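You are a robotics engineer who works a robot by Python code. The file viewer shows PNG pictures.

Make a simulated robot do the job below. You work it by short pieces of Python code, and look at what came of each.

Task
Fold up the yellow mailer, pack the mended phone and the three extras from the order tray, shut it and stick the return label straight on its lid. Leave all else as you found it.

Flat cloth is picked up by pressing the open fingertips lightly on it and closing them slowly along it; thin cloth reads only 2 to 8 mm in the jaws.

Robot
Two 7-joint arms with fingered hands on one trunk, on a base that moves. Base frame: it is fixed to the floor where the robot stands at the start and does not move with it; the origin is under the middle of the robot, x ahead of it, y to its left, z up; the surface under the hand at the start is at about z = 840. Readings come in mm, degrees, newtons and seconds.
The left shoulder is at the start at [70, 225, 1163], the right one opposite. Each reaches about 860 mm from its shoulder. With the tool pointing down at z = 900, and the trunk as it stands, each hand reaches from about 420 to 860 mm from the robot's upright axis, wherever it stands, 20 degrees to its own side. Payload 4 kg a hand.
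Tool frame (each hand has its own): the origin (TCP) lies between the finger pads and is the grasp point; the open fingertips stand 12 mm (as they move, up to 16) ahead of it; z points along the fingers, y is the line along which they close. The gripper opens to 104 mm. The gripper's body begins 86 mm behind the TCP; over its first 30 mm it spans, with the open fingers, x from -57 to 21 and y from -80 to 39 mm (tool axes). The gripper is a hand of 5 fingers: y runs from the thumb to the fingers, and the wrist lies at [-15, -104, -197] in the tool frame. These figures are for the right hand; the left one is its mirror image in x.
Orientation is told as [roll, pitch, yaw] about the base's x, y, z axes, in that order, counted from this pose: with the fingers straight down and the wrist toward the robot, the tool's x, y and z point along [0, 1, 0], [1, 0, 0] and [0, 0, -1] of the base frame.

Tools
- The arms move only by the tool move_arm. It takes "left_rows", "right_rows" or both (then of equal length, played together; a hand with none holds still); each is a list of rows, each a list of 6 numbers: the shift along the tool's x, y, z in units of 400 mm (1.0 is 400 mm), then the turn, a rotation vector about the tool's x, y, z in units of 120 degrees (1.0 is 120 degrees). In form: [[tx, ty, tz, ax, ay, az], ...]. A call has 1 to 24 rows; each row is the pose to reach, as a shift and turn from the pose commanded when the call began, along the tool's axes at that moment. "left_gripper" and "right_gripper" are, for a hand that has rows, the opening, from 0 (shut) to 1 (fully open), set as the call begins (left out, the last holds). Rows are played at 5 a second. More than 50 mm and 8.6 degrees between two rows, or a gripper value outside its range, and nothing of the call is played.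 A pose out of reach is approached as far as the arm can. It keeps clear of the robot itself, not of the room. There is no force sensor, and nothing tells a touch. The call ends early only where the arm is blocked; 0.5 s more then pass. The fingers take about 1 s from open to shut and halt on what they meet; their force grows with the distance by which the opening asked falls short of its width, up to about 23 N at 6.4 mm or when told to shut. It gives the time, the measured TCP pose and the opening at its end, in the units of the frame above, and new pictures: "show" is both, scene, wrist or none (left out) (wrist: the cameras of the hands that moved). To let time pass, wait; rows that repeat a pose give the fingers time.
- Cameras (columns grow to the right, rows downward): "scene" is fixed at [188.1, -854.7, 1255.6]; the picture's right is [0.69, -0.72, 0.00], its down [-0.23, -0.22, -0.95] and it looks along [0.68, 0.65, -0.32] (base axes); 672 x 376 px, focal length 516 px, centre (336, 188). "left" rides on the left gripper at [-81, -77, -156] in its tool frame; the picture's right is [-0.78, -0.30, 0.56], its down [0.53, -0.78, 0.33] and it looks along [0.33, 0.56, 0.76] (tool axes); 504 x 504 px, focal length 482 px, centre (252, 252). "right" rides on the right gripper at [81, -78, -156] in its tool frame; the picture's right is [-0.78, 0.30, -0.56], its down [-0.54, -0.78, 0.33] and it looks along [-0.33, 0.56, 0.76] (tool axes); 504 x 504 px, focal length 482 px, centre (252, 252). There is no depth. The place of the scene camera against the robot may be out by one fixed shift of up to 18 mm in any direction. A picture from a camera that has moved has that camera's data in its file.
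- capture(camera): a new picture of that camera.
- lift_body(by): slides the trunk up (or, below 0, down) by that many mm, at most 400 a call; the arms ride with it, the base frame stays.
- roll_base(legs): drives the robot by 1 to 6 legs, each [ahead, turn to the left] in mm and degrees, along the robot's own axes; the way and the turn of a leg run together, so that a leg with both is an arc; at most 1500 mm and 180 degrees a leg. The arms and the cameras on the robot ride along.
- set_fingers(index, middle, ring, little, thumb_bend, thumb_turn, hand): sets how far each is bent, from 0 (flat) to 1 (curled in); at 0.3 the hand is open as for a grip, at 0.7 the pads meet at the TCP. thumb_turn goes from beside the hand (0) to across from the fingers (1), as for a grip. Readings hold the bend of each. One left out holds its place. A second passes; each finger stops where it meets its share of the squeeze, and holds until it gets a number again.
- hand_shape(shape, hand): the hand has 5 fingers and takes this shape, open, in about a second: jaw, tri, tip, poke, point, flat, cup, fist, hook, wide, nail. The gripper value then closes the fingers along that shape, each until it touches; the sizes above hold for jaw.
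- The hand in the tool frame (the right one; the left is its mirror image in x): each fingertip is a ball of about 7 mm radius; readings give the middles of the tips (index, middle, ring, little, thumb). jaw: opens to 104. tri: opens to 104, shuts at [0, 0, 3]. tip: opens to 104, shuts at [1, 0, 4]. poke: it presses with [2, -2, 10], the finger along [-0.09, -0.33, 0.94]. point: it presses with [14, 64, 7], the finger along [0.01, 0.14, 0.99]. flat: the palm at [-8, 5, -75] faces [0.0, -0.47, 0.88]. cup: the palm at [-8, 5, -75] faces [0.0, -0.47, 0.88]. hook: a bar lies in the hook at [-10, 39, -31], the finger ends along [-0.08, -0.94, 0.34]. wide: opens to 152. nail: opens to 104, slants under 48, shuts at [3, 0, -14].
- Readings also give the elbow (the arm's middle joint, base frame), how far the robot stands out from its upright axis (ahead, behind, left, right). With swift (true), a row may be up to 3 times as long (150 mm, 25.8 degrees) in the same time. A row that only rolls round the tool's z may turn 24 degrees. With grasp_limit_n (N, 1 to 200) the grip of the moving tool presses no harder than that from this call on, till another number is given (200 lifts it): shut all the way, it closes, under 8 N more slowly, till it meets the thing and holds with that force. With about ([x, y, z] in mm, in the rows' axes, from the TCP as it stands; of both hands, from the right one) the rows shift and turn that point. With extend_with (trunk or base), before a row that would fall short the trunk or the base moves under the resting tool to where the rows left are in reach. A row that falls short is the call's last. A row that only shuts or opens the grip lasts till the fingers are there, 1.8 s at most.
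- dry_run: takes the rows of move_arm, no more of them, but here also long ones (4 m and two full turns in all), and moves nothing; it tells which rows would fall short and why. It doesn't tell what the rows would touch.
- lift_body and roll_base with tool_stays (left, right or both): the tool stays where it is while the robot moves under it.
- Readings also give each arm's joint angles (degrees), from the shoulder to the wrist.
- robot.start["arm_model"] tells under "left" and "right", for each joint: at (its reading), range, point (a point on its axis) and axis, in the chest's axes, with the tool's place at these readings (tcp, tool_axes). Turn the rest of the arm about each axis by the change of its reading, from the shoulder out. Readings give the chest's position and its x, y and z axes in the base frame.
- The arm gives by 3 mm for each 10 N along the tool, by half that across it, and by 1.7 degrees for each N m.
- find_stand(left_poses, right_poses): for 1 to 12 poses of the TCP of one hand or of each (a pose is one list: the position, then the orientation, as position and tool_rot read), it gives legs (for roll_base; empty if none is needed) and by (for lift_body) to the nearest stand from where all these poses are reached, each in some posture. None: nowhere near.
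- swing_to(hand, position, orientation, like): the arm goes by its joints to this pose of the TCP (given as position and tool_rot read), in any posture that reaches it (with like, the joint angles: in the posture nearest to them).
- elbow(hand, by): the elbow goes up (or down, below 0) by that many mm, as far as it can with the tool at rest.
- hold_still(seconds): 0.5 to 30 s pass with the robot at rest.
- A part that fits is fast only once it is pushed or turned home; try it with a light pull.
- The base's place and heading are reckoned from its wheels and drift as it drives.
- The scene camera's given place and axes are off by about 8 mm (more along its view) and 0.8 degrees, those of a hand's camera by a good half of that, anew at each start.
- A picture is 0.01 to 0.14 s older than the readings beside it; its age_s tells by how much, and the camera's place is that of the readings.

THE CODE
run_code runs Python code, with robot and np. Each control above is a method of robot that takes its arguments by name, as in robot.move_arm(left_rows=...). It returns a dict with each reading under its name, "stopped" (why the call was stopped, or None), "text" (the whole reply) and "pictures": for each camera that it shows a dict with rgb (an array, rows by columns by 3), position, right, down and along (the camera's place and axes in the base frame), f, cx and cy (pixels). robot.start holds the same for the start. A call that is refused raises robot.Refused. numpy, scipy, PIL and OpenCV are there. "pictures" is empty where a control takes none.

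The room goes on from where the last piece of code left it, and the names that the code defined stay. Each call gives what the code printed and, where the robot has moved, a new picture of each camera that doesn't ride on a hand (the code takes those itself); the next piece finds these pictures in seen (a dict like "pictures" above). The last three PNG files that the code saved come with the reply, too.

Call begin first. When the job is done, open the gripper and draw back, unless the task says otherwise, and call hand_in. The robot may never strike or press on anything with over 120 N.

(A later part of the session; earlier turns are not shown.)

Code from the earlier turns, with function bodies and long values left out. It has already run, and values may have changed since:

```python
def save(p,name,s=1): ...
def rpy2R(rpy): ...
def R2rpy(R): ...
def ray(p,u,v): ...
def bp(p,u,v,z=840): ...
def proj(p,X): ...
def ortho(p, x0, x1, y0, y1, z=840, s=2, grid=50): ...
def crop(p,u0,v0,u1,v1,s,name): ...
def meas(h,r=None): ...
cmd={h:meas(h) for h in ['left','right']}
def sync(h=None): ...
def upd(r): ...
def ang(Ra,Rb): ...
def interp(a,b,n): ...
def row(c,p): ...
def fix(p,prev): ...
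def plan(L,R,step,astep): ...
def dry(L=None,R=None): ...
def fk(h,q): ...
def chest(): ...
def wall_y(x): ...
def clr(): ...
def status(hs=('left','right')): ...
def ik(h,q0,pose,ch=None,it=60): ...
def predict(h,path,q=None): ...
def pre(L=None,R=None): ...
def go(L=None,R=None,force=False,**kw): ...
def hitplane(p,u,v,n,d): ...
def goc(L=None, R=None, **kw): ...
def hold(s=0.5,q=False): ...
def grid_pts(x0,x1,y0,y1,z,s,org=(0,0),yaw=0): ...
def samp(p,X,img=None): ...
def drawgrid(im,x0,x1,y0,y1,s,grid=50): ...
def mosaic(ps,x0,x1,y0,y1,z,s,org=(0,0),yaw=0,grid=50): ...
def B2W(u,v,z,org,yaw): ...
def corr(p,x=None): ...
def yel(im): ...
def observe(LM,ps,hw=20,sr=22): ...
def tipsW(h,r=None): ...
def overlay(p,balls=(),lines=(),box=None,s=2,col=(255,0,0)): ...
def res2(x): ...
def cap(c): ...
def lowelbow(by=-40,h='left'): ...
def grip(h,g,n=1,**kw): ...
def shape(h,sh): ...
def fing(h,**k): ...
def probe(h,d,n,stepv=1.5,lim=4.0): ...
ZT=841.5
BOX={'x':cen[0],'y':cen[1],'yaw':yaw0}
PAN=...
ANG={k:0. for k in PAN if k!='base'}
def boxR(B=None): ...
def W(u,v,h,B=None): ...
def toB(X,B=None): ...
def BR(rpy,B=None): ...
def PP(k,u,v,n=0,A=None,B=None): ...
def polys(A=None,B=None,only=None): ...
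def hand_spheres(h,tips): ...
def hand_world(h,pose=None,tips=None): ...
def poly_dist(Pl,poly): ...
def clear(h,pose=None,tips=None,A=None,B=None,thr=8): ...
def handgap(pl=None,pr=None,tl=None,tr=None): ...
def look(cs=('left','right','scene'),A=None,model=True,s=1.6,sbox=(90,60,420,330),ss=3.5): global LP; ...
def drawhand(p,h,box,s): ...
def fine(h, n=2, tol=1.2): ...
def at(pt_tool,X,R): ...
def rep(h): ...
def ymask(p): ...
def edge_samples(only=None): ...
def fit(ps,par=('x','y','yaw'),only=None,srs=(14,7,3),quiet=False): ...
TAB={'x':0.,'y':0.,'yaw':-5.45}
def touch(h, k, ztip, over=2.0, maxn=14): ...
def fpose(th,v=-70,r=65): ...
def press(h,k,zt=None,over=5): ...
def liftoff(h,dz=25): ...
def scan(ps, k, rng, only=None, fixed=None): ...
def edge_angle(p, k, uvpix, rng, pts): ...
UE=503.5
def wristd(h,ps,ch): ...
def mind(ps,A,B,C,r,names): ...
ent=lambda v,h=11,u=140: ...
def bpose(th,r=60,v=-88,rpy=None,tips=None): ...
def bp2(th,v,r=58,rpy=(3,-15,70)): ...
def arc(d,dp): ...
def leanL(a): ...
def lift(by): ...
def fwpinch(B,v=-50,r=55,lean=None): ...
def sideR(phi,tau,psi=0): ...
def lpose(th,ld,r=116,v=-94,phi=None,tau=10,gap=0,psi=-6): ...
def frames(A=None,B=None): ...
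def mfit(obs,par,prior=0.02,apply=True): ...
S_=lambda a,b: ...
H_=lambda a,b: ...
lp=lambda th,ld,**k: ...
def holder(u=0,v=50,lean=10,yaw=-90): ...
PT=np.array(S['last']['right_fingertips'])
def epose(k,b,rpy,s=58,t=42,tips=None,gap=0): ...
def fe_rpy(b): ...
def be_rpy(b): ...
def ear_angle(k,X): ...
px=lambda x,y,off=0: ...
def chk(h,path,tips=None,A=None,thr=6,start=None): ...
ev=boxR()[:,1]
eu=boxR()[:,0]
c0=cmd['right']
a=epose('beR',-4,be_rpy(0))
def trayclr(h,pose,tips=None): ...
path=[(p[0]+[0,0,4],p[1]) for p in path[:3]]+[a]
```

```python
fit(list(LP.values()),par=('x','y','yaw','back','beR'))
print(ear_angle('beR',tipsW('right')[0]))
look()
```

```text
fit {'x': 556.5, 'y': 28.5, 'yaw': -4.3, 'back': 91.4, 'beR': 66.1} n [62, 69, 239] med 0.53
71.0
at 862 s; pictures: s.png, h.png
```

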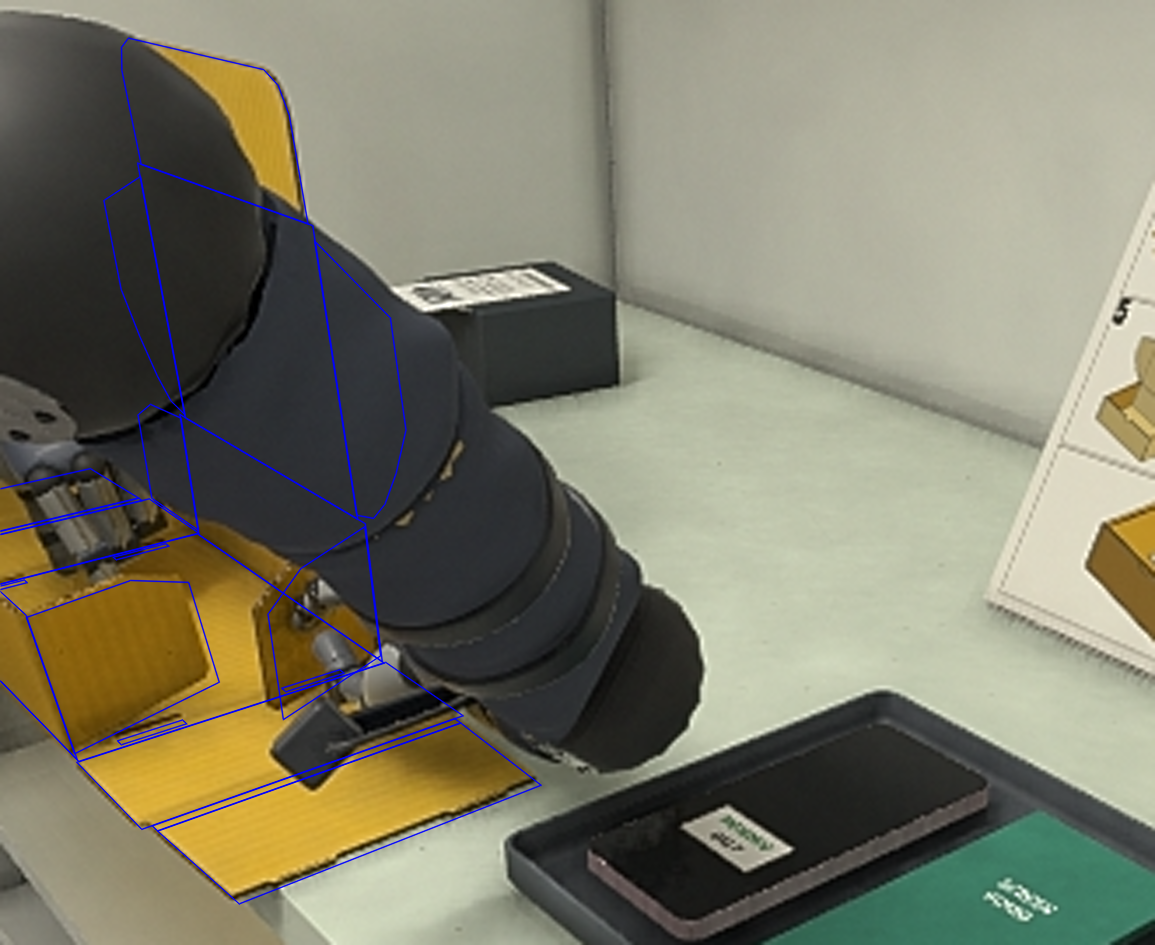

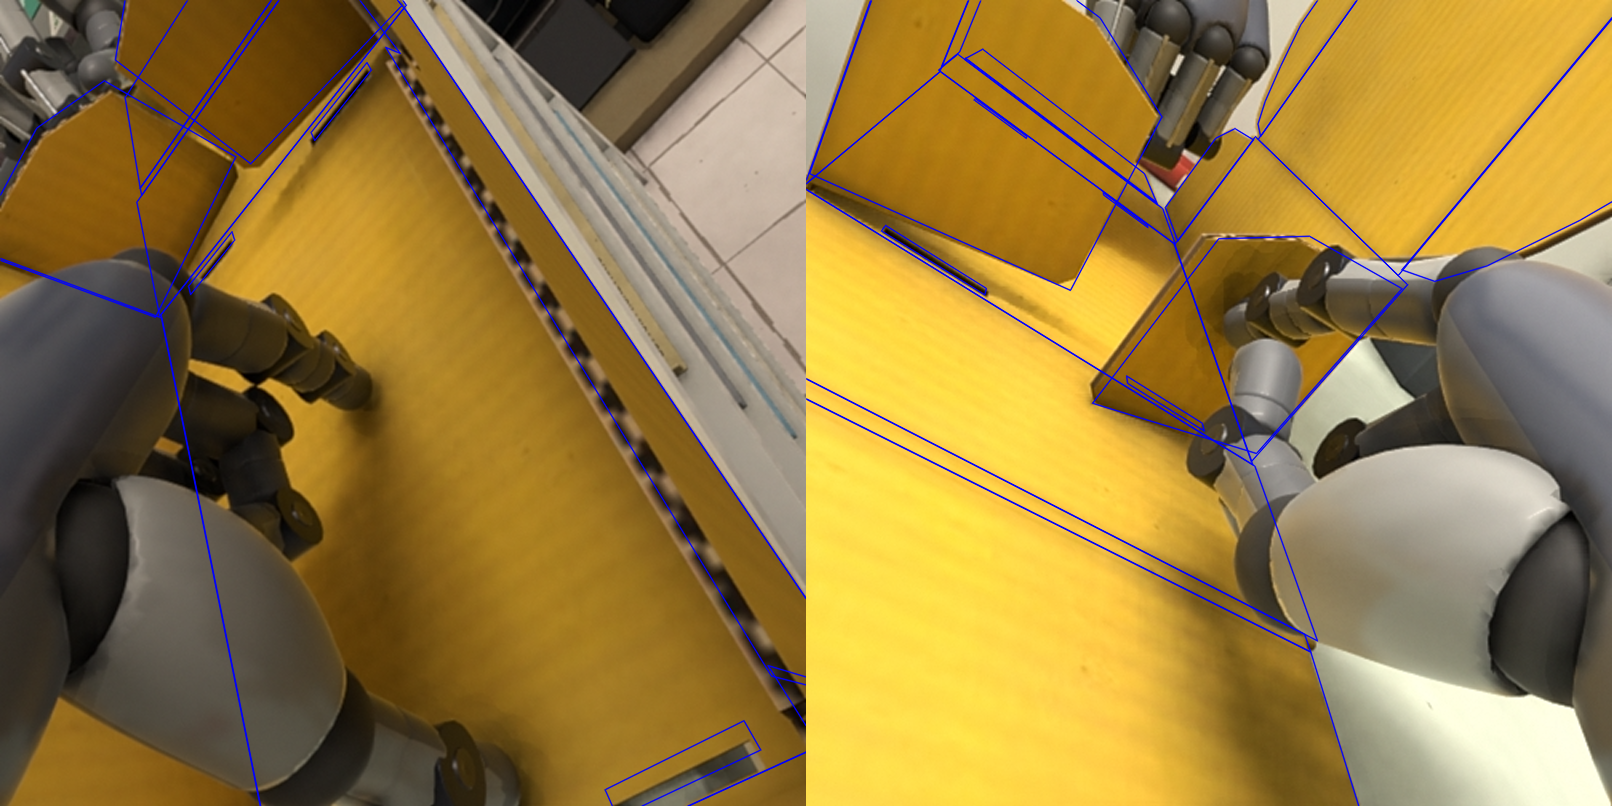

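```python
BOX['y']+=1.5; ANG['back']=88
go(R=[epose('beR',b,be_rpy(b)) for b in range(75,116,8)],step=8)
ANG['beR']=ear_angle('beR',tipsW('right')[0]); print(ANG['beR'])
look()
fit(list(LP.values()),par=('x','y','yaw','back','beR'))
look()
```

```text
right pos [ 566.4 -122.7  848.7] rpy [ -0.3 -35.1  70.7] w 96.1 err [-0.5  0.  -1.9] 0.3° J [  70   49 -115   85   24   32   40]
  elbows [288. 337. 979.] [ 334. -463. 1149.] wallclr 91 chest [  48.   -0. 1239.] t 864.4
114.0
fit {'x': 555.0, 'y': 32.6, 'yaw': -4.2, 'back': 90.3, 'beR': 115.8} n [49, 86, 239] med 0.68
at 864 s; pictures: scene, s.png, h.png
```

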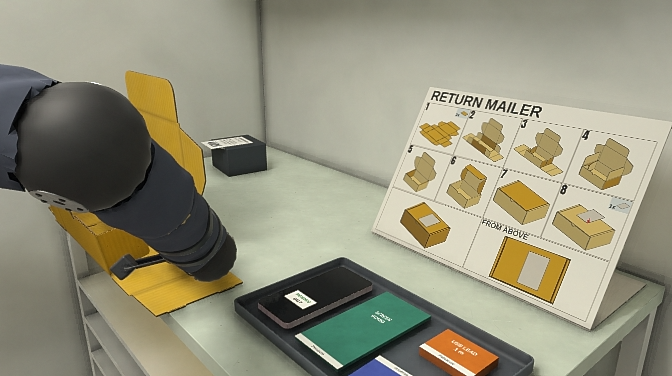

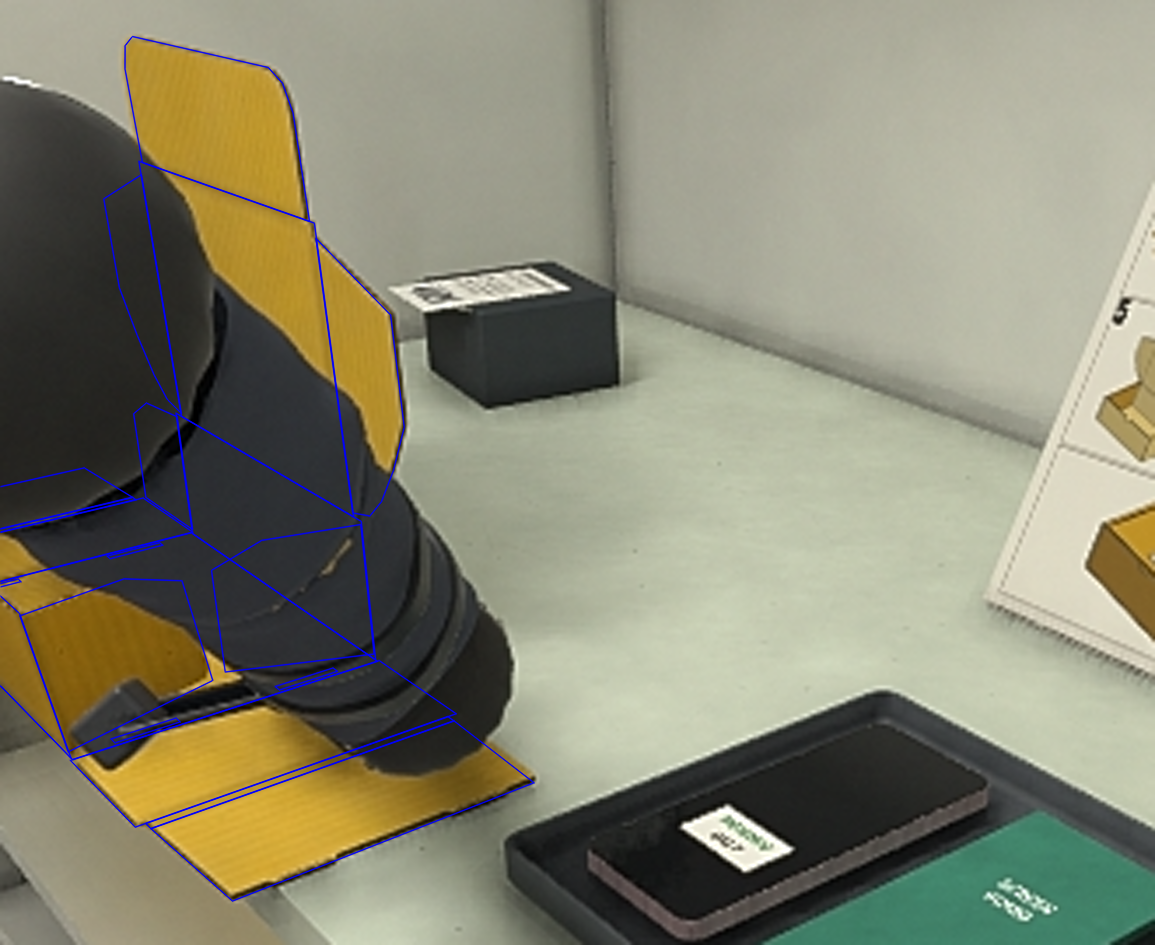

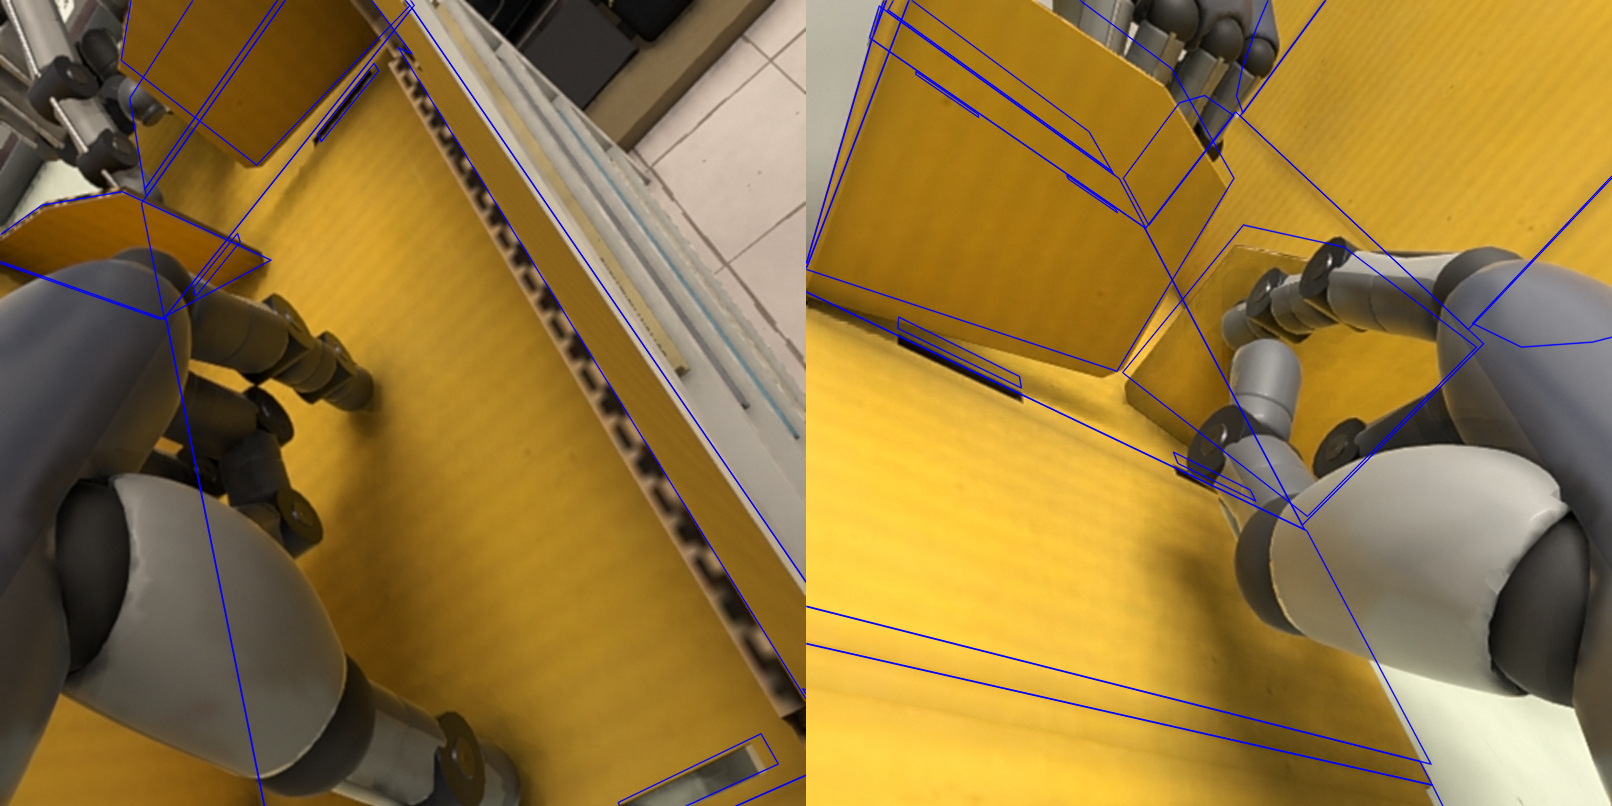

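```python
hold(28,True)
ANG['back']=88
go(R=[epose('beR',b,be_rpy(b)) for b in (108,98,88,78)],step=12)
c0=cmd['right']; ev=boxR()[:,1]; eu=boxR()[:,0]
go(R=(c0[0]-ev*50+[0,0,25],None))
ANG['beR']=90
look()
fit(list(LP.values()),par=('x','y','yaw','back','beR','feR','front'))
look()
```

```text
right pos [ 568.1 -156.6  848.3] rpy [ -0.2 -35.1  77.5] w 0.0 err [-2.6  0.9 -2.3] 0.2° J [  74   48 -120   76   18   46   46]
  elbows [288. 337. 979.] [ 342. -457. 1164.] wallclr 91 chest [  48.   -0. 1239.] t 893.8
right pos [ 564.9 -207.7  873.6] rpy [ -0.3 -35.1  77.5] w 0.0 err [-2.2 -0.4 -2. ] 0.3° J [  78   53 -123   76   15   51   48]
  elbows [288. 339. 981.] [ 323. -480. 1188.] wallclr 89 chest [ 4.800e+01 -1.000e+00  1.245e+03] t 894.7
fit {'x': 556.1, 'y': 30.2, 'yaw': -4.4, 'back': 89.6, 'beR': 94.9, 'feR': 98.7, 'front': 79.5} n [73, 64, 234] med 0.59
at 895 s; pictures: scene, s.png, h.png
```

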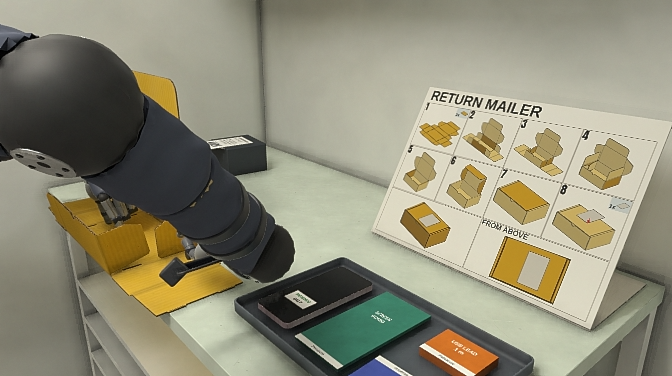

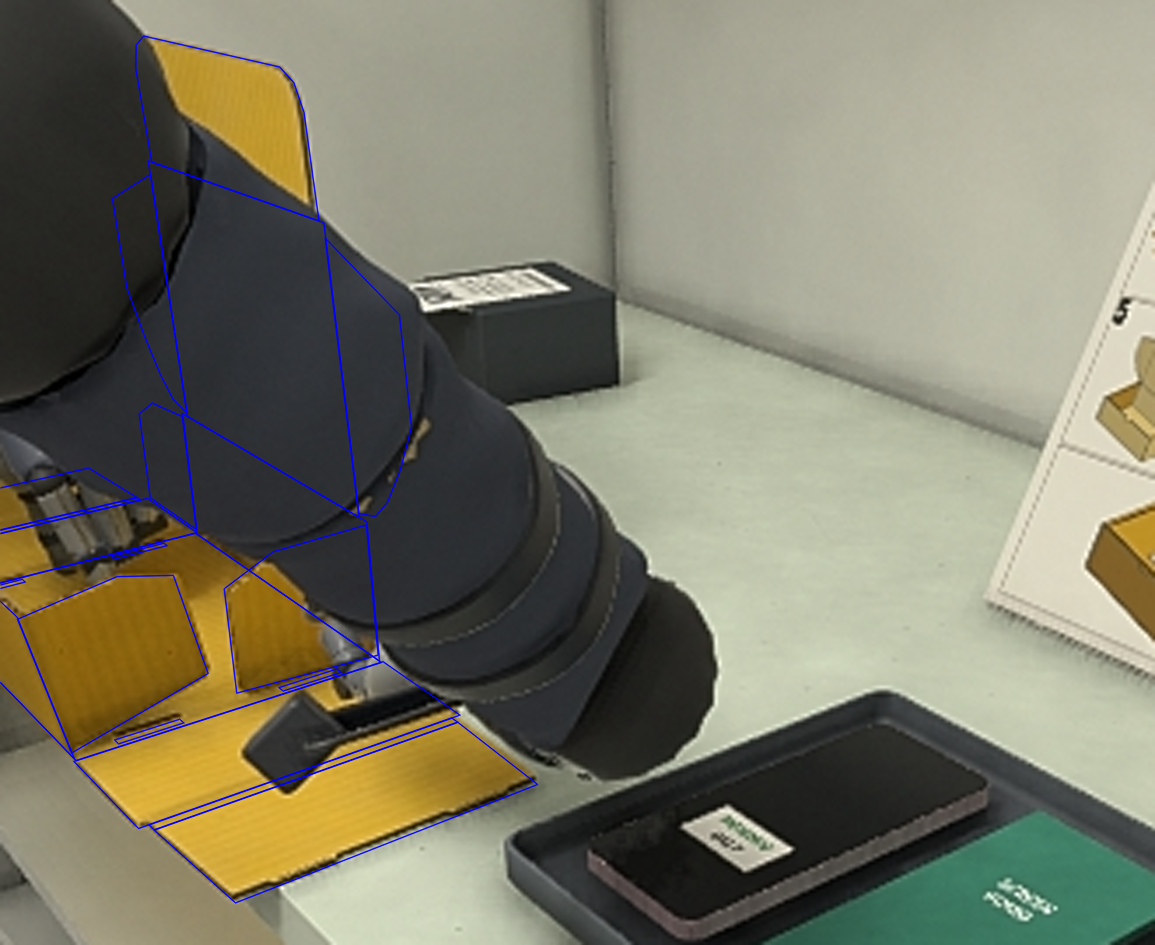

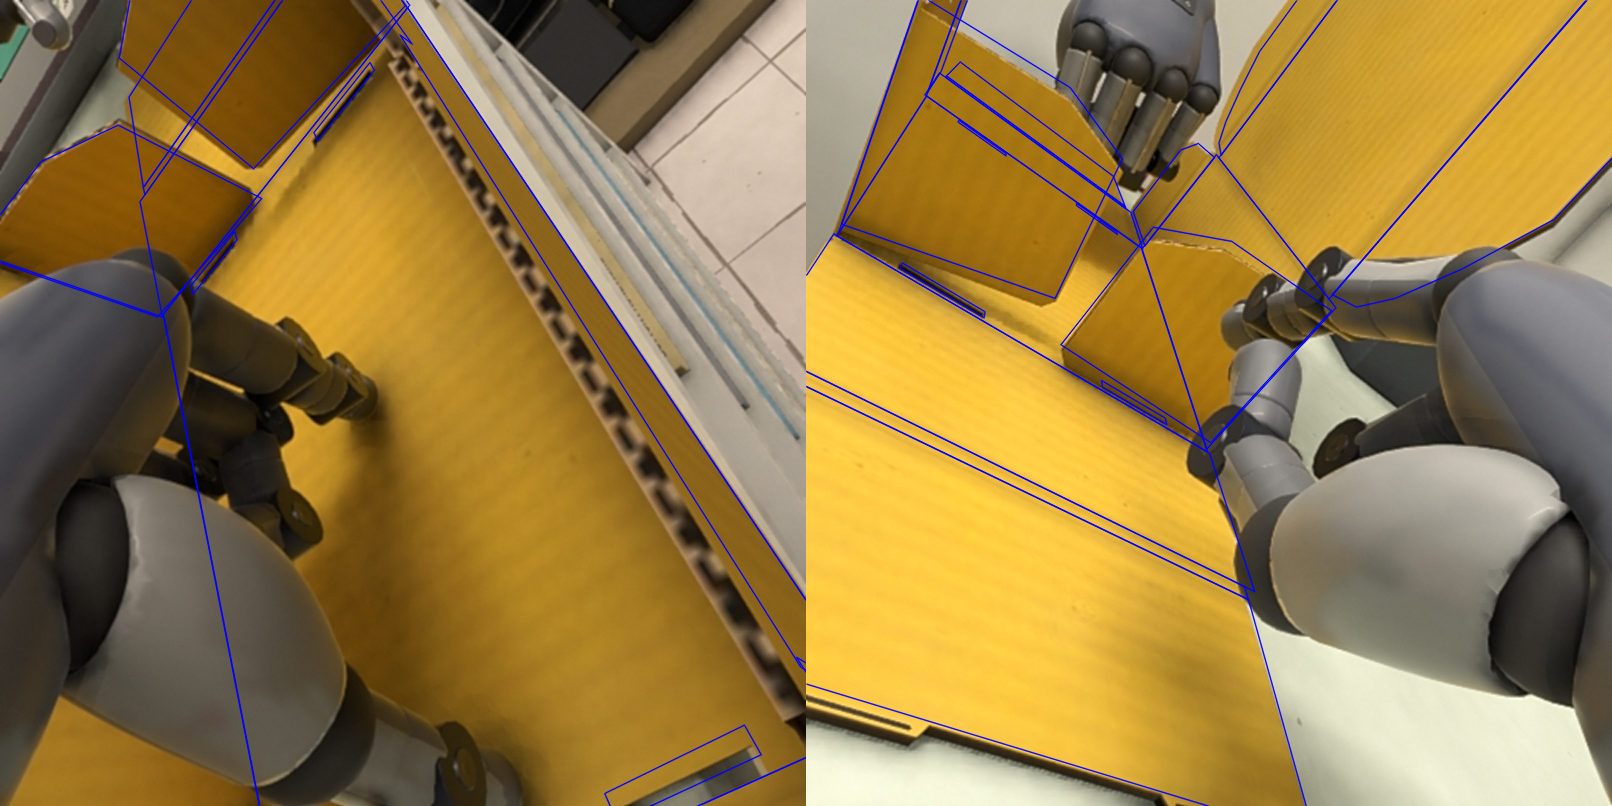

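```python
ANG['front']=81; ANG['feR']=96
def peg(th,r=60,u=-66,rpy=(0,-65,25),gap=0,sv=-1,tips=None):
    tips=PT if tips is None else tips; k='sideR' if sv<0 else 'sideL'
    return at(tips[0],PP(k,u,sv*(117.5+r),-9-gap,{k:th}),BR(list(rpy)))
print('edge u at v=-180',UE-toB(W(0,-180,0),TAB)[0], 'tip table-u',toB(W(-66,-180,0),TAB)[0]-UE)
ch=chest()
for rpy in [(0,-55,10),(0,-55,30),(0,-65,10),(0,-65,30),(0,-75,30),(0,-65,45)]:
    out=[]
    for th in (0,45,90):
        ps=peg(th,rpy=rpy); q,e=ik('right',np.array([35,35,-28,125,25,-95,40.]),ps,ch)[:2]
        out.append((q.round().tolist(),round(float(e),1),{k:v for k,v in clear('right',ps,PT,{'sideR':th},thr=4).items() if k!='table'}))
    print(rpy); [print('   ',o) for o in out]
print([(j['range']) for j in robot.start['arm_model']['right']['joints']] if 'joints' in robot.start['arm_model']['right'] else robot.start['arm_model']['right'])
```

```text
edge u at v=-180 -50.57744902332513 tip table-u -15.410890029904465
(0, -55, 10)
    ([-23.0, 27.0, -35.0, 98.0, -118.0, -43.0, 133.0], 0.0, {'sideR': ('i3', -6.7)})
    ([-26.0, 27.0, -34.0, 109.0, -111.0, -39.0, 122.0], 0.1, {'sideR': ('i2', -6.2), 'spR': ('i2', -0.6), 'inR': ('i2', 3.5)})
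    ([-21.0, 27.0, -42.0, 112.0, -101.0, -43.0, 109.0], 0.0, {'sideR': ('i3', 1.0)})
(0, -55, 30)
    ([-28.0, 12.0, -3.0, 96.0, -33.0, 33.0, 39.0], 0.0, {'sideR': ('i3', -6.7), 'spR': ('i2', 2.6)})
    ([-31.0, 14.0, -5.0, 106.0, -34.0, 25.0, 42.0], 0.0, {'sideR': ('i2', -4.3), 'spR': ('i2', -2.2), 'inR': ('i2', 0.7)})
    ([-31.0, 11.0, -8.0, 112.0, -43.0, 19.0, 47.0], 0.0, {'sideR': ('i3', 1.0)})
(0, -65, 10)
    ([-17.0, 25.0, -40.0, 86.0, -129.0, -56.0, 144.0], 0.0, {'sideR': ('i3', -5.3)})
    ([-20.0, 27.0, -39.0, 98.0, -124.0, -51.0, 136.0], 0.0, {'sideR': ('i2', -3.1), 'spR': ('i2', 2.6)})
    ([-17.0, 26.0, -45.0, 102.0, -117.0, -52.0, 125.0], 0.0, {'sideR': ('i3', 1.0)})
(0, -65, 30)
    ([-23.0, 5.0, 2.0, 84.0, -32.0, 50.0, 34.0], 0.0, {'sideR': ('i2', -5.6), 'spR': ('i2', 1.7)})
    ([-27.0, 6.0, 1.0, 95.0, -34.0, 42.0, 37.0], 0.0, {'sideR': ('i2', -1.2), 'spR': ('i2', 1.3), 'inR': ('i2', 3.9)})
    ([-28.0, 1.0, -1.0, 101.0, -41.0, 38.0, 40.0], 0.0, {'sideR': ('i3', 1.0)})
(0, -75, 30)
    ([-16.0, 1.0, 6.0, 70.0, -30.0, 66.0, 29.0], 0.0, {'sideR': ('i2', -5.3), 'spR': ('i2', 1.9)})
    ([-21.0, 1.0, 5.0, 83.0, -32.0, 58.0, 33.0], 0.0, {'sideR': ('i3', 1.0)})
    ([-23.0, -5.0, 4.0, 90.0, -38.0, 54.0, 34.0], 0.0, {'sideR': ('i3', 1.0)})
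(0, -65, 45)
    ([-14.0, 27.0, -19.0, 77.0, -11.0, 53.0, 29.0], 0.0, {'sideR': ('i2', -6.3), 'spR': ('i2', -2.4), 'inR': ('i2', 1.9)})
    ([-18.0, 30.0, -18.0, 90.0, -10.0, 45.0, 30.0], 0.0, {'sideR': ('i2', 0.7), 'spR': ('i2', 1.4), 'inR': ('i2', 3.0)})
    ([-18.0, 27.0, -19.0, 97.0, -14.0, 37.0, 32.0], 0.1, {'sideR': ('i3', 1.0)})
{'at': [72.99, 59.18, -41.06, 111.7, -113.19, 98.09, -140.5], 'range': [[-66.0, 170.0], [-23.0, 147.0], [-147.0, 147.0], [2.0, 144.0], [-164.0, 164.0], [-115.0, 115.0], [-172.0, 172.0]], 'point': [[69.8, -154.9, 0.1], [69.8, -224.9, 0.1], [118.3, -310.0, -14.7], [246.7, -501.6, -38.2], [313.5, -452.6, 19.9], [424.1, -319.7, 140.5], [457.2, -319.7, 96.6]], 'axis': [[0.0, -1.0, 0.0], [-0.2924, 0.0, -0.9563], [0.4899, -0.8588, -0.1498], [-0.4272, -0.3863, 0.8175], [0.5249, 0.6302, 0.5721], [-0.5084, 0.7712, -0.383], [0.6019, 0.0002, -0.7985]], 'slides': [False, False, False, False, False, False, False], 'tcp': [528.6, -304.7, -56.8], 'tool_axes': [[-0.0006, 1.0, -0.0002], [1.0, 0.0006, 0.0001], [0.0001, -0.0002, -1.0]]}
at 895 s; pictures: none, as the robot has not moved
```

```python
sync('right')
st=at(PT[0],W(-125,-200,60),BR([0,-60,35]))
p1=(cmd['right'][0]+[-40,-30,50],None)
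print(chk('right',[p1,st],PT,thr=15)); pre(R=[p1,st])
go(R=[p1,st])
r=upd(robot.elbow(hand='right',by=-200)); print(r['stopped']); sync('right'); status()
```

```text
{'hand': (167, 'i1', 'i3'), 'table': ('wrist', -32.7)}
pred right J [  29.   63. -108.  108.   76.   72.  -36.] maxerr 0.1 elbow [ 190. -512. 1095.] 
right pos [ 397.  -184.5  847.9] rpy [  0.6 -59.6  30. ] w 0.0 err [ 0.5  3.1 -0.5] 0.5° J [  26   64 -106  109   75   70  -36]
  elbows [286. 335. 980.] [ 185. -514. 1093.] wallclr 93 chest [  48.    0. 1242.] t 897.3
None
left pos [554.8  75.9 853.9] rpy [ 10.    0.  -95.7] w 91.3 err [-2.7 -1.8  5.9] 0.1° J [ 30  22 -33  93  63 -80 -64]
right pos [ 397.3 -184.6  847.8] rpy [  0.5 -59.6  30.4] w 0.0 err [0. 0. 0.] 0.0° J [-39  30  -8 109  -4  34  21]
  elbows [288. 339. 979.] [ -47. -387. 1009.] wallclr 89 chest [  48.   -0. 1242.] t 900.2
at 900 s; pictures: scene
```

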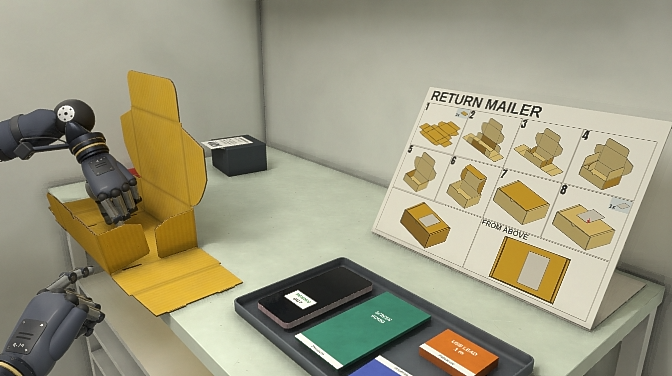

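```python
def clear(h,pose=None,tips=None,A=None,B=None,thr=8):
    C,r,nm=hand_world(h,pose,tips); F=frames(A,B); o={}
    for k in PAN:
        d=poly_dist((C-F[k][1])@F[k][0],PAN[k][3])-r-1; i=d.argmin()
        if d[i]<thr: o[k]=(nm[i],round(float(d[i]),1))
    tu=(C-[TAB['x'],TAB['y'],0])@boxR(TAB)[:,0]; a=UE-tu; b=C[:,2]-ZT
    d=np.where((a<0)&(b<0),np.maximum(a,b),np.hypot(np.maximum(a,0),np.maximum(b,0)))-r; i=d.argmin()
    if d[i]<thr: o['table']=(nm[i],round(float(d[i]),1))
    return o
look(model=True); fit(list(LP.values()),par=('x','y','yaw','back','beR','feR','front'))
RP=(0,-65,30)
path=[peg(0,u=-110,rpy=RP,gap=18),peg(0,u=-64,rpy=RP,gap=18)]
print(chk('right',path,PT,thr=15))
go(R=path[0]); fine('right'); go(R=path[1],step=15); rep('right'); print(toB(tipsW('right')[0]))
look(sbox=(20,150,260,376),ss=4)
```

```text
fit {'x': 556.5, 'y': 32.1, 'yaw': -4.2, 'back': 89.9, 'beR': 92.3, 'feR': 96.8, 'front': 80.3} n [74, 62, 316] med 0.47
{'hand': (165, 'i2', 'i3'), 'sideR': ('i2', 6.1), 'spR': ('i2', 8.9), 'inR': ('i2', 10.6), 'table': ('i3', 5.7)}
right pos [ 416.2 -163.8  757.9] rpy [ -0.6 -65.3  26.2] w 0.0 err [-0.1 -2.9 -1. ] 0.4° J [-27  17 -13  82  -6  51  14]
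  elbows [288. 339. 978.] [  -5. -319.  950.] wallclr 89 chest [  48.   -0. 1242.] t 901.7
right pos [ 461.1 -162.6  760.5] rpy [  0.2 -64.6  26.1] w 0.0 err [-1.1  1.7  1.6] 0.6° J [-20  18 -14  80  -6  47  16]
  elbows [290. 335. 980.] [  28. -320.  936.] wallclr 93 chest [  48.    0. 1242.] t 904.4
right tips box [[-64.9, -175.2, -27.4], [-99.6, -191.1, -44.4]] tool [14.3, 61.8, 0.5] [18.2, 30.1, -26.5] lag [-1.1  1.7  1.6]
[ -64.8698575  -175.19023952  -27.3669343 ]
at 904 s; pictures: scene, s.png, h.png
```

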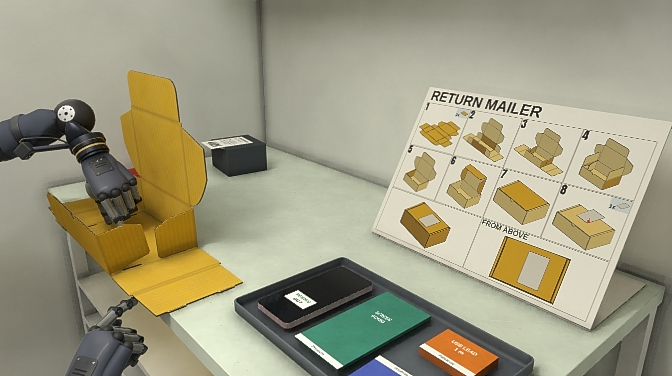

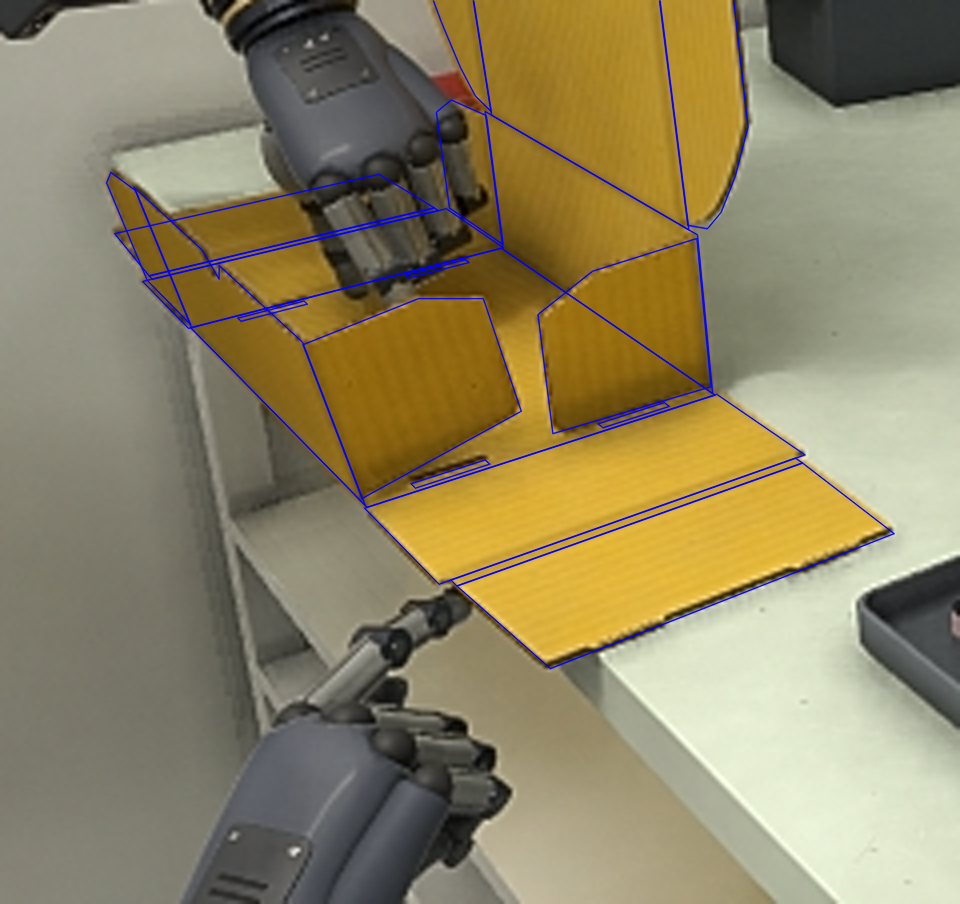

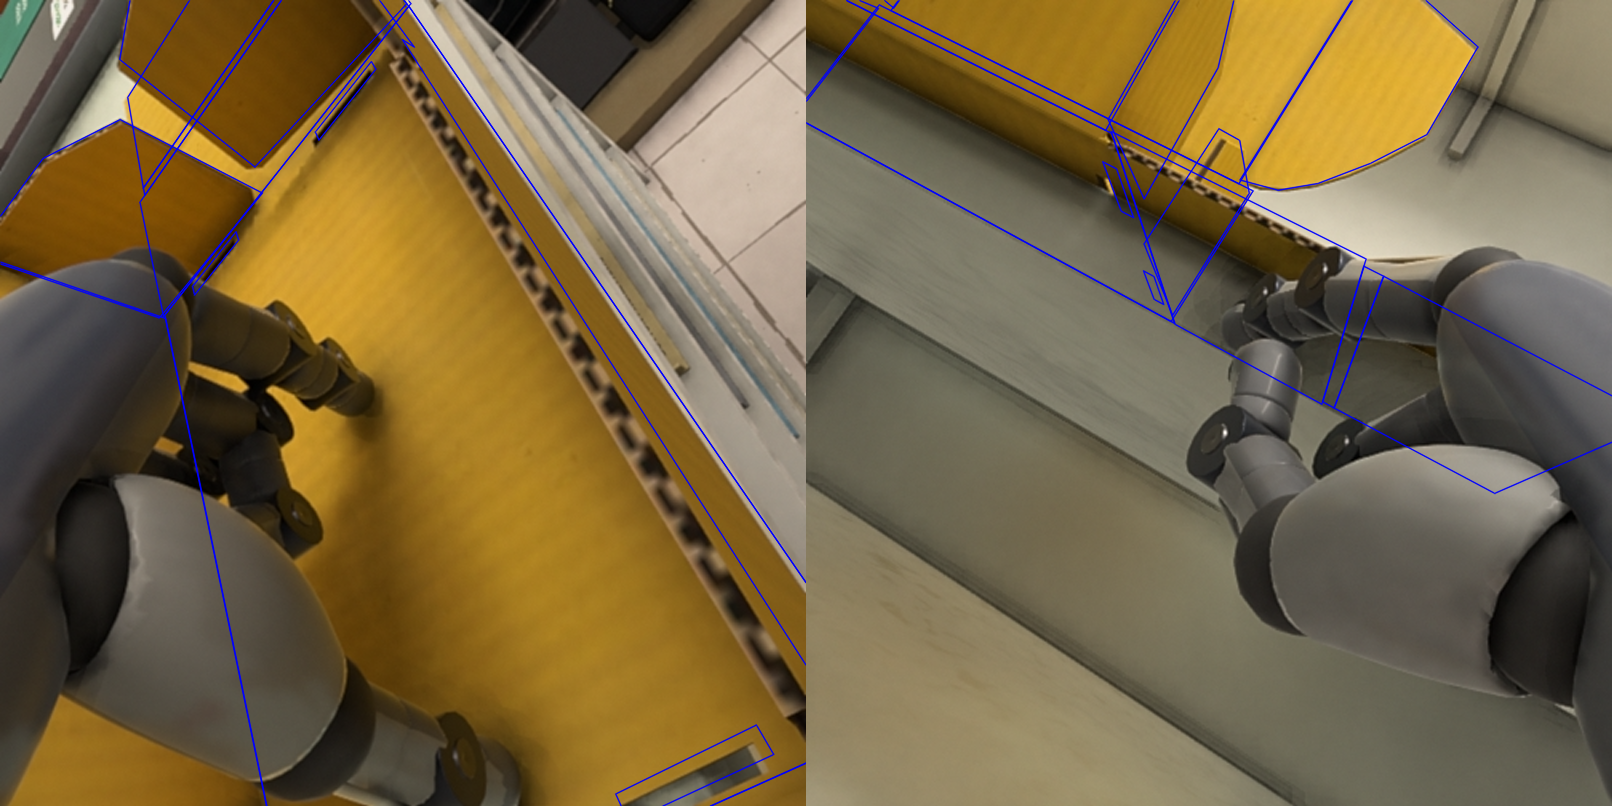

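```python
path=[peg(th,u=np.interp(th,[0,20,45],[-64,-64,-58]),rpy=RP,gap=5) for th in range(0,46,5)]
go(R=path,step=6); rep('right')
ANG['sideR']=45
look(sbox=(20,150,260,376),ss=4)
```

```text
right pos [ 468.5 -157.3  818. ] rpy [  0.1 -64.6  26.1] w 96.1 err [-0.2 -0.2 -0.4] 0.5° J [-24  20 -13  95  -5  37  17]
  elbows [286. 339. 979.] [   5. -337.  951.] wallclr 90 chest [  48.   -0. 1242.] t 907.3
right tips box [[-58.3, -171.0, 31.8], [-92.6, -185.2, 13.1]] tool [13.1, 62.8, -1.3] [18.2, 30.1, -26.5] lag [-0.2 -0.2 -0.4]
at 907 s; pictures: scene, s.png, h.png
```

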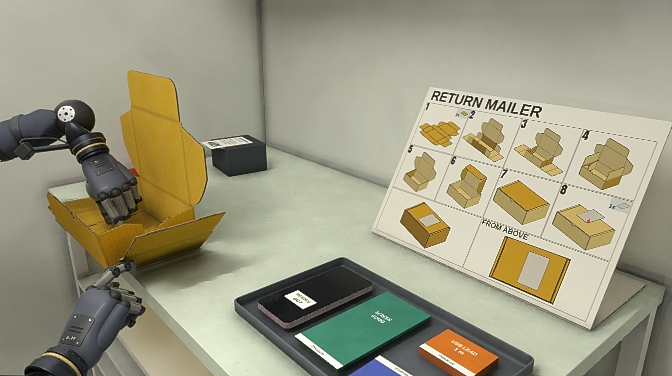

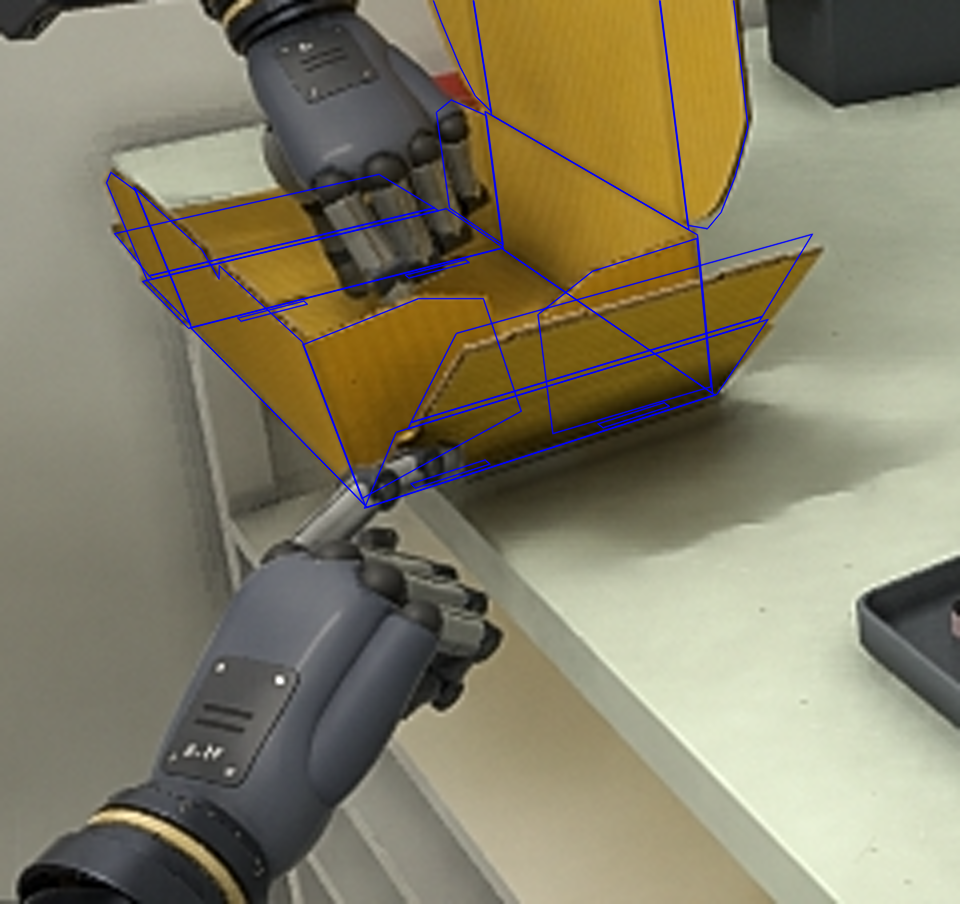

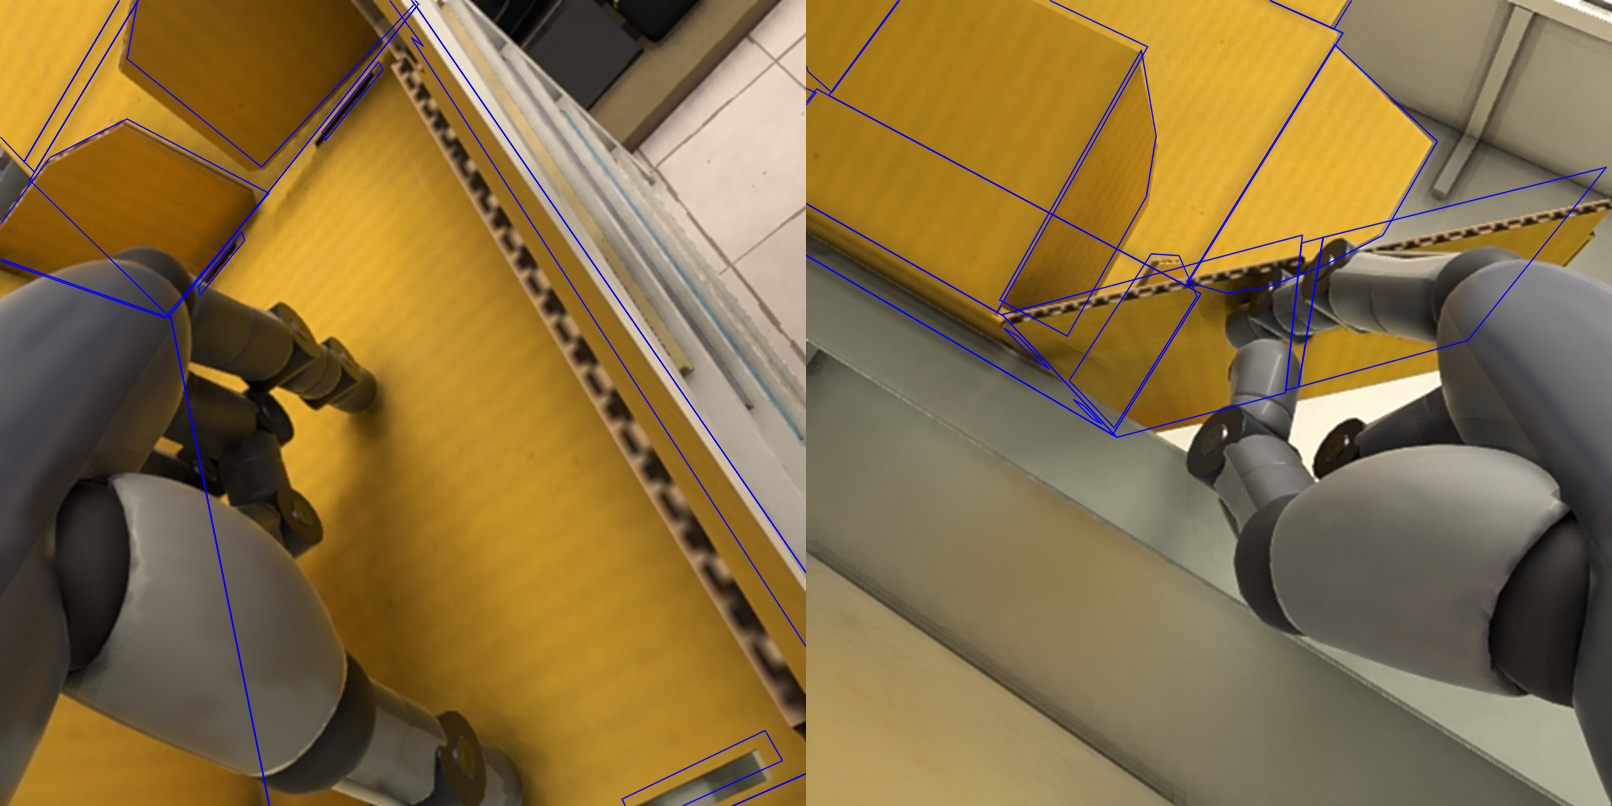

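```python
path=[peg(th,u=np.interp(th,[45,75],[-58,-54]),rpy=RP,gap=np.interp(th,[45,70],[5,0])) for th in range(50,86,5)]
go(R=path,step=6); rep('right')
ANG['sideR']=85
look(sbox=(20,100,260,330),ss=4)
fit(list(LP.values()),par=('x','y','yaw','back','sideR','inR','front'))
look(sbox=(20,100,260,330),ss=4)
```

```text
right pos [ 475.7 -116.6  845.4] rpy [  0.5 -64.7  25.6] w 0.0 err [0.2 2.7 0.5] 0.4° J [-24  17 -15 101  -6  30  15]
  elbows [286. 339. 979.] [   4. -319.  945.] wallclr 90 chest [  48.   -0. 1242.] t 910.4
right tips box [[-54.5, -128.9, 61.2], [-88.4, -144.2, 40.5]] tool [14.4, 64.6, -1.9] [18.2, 30.1, -26.5] lag [0.2 2.7 0.5]
fit {'x': 559.3, 'y': 33.2, 'yaw': -3.8, 'back': 90.2, 'sideR': 86.2, 'inR': 0.2, 'front': 80.4} n [67, 39, 300] med 0.59
at 910 s; pictures: scene, s.png, h.png
```

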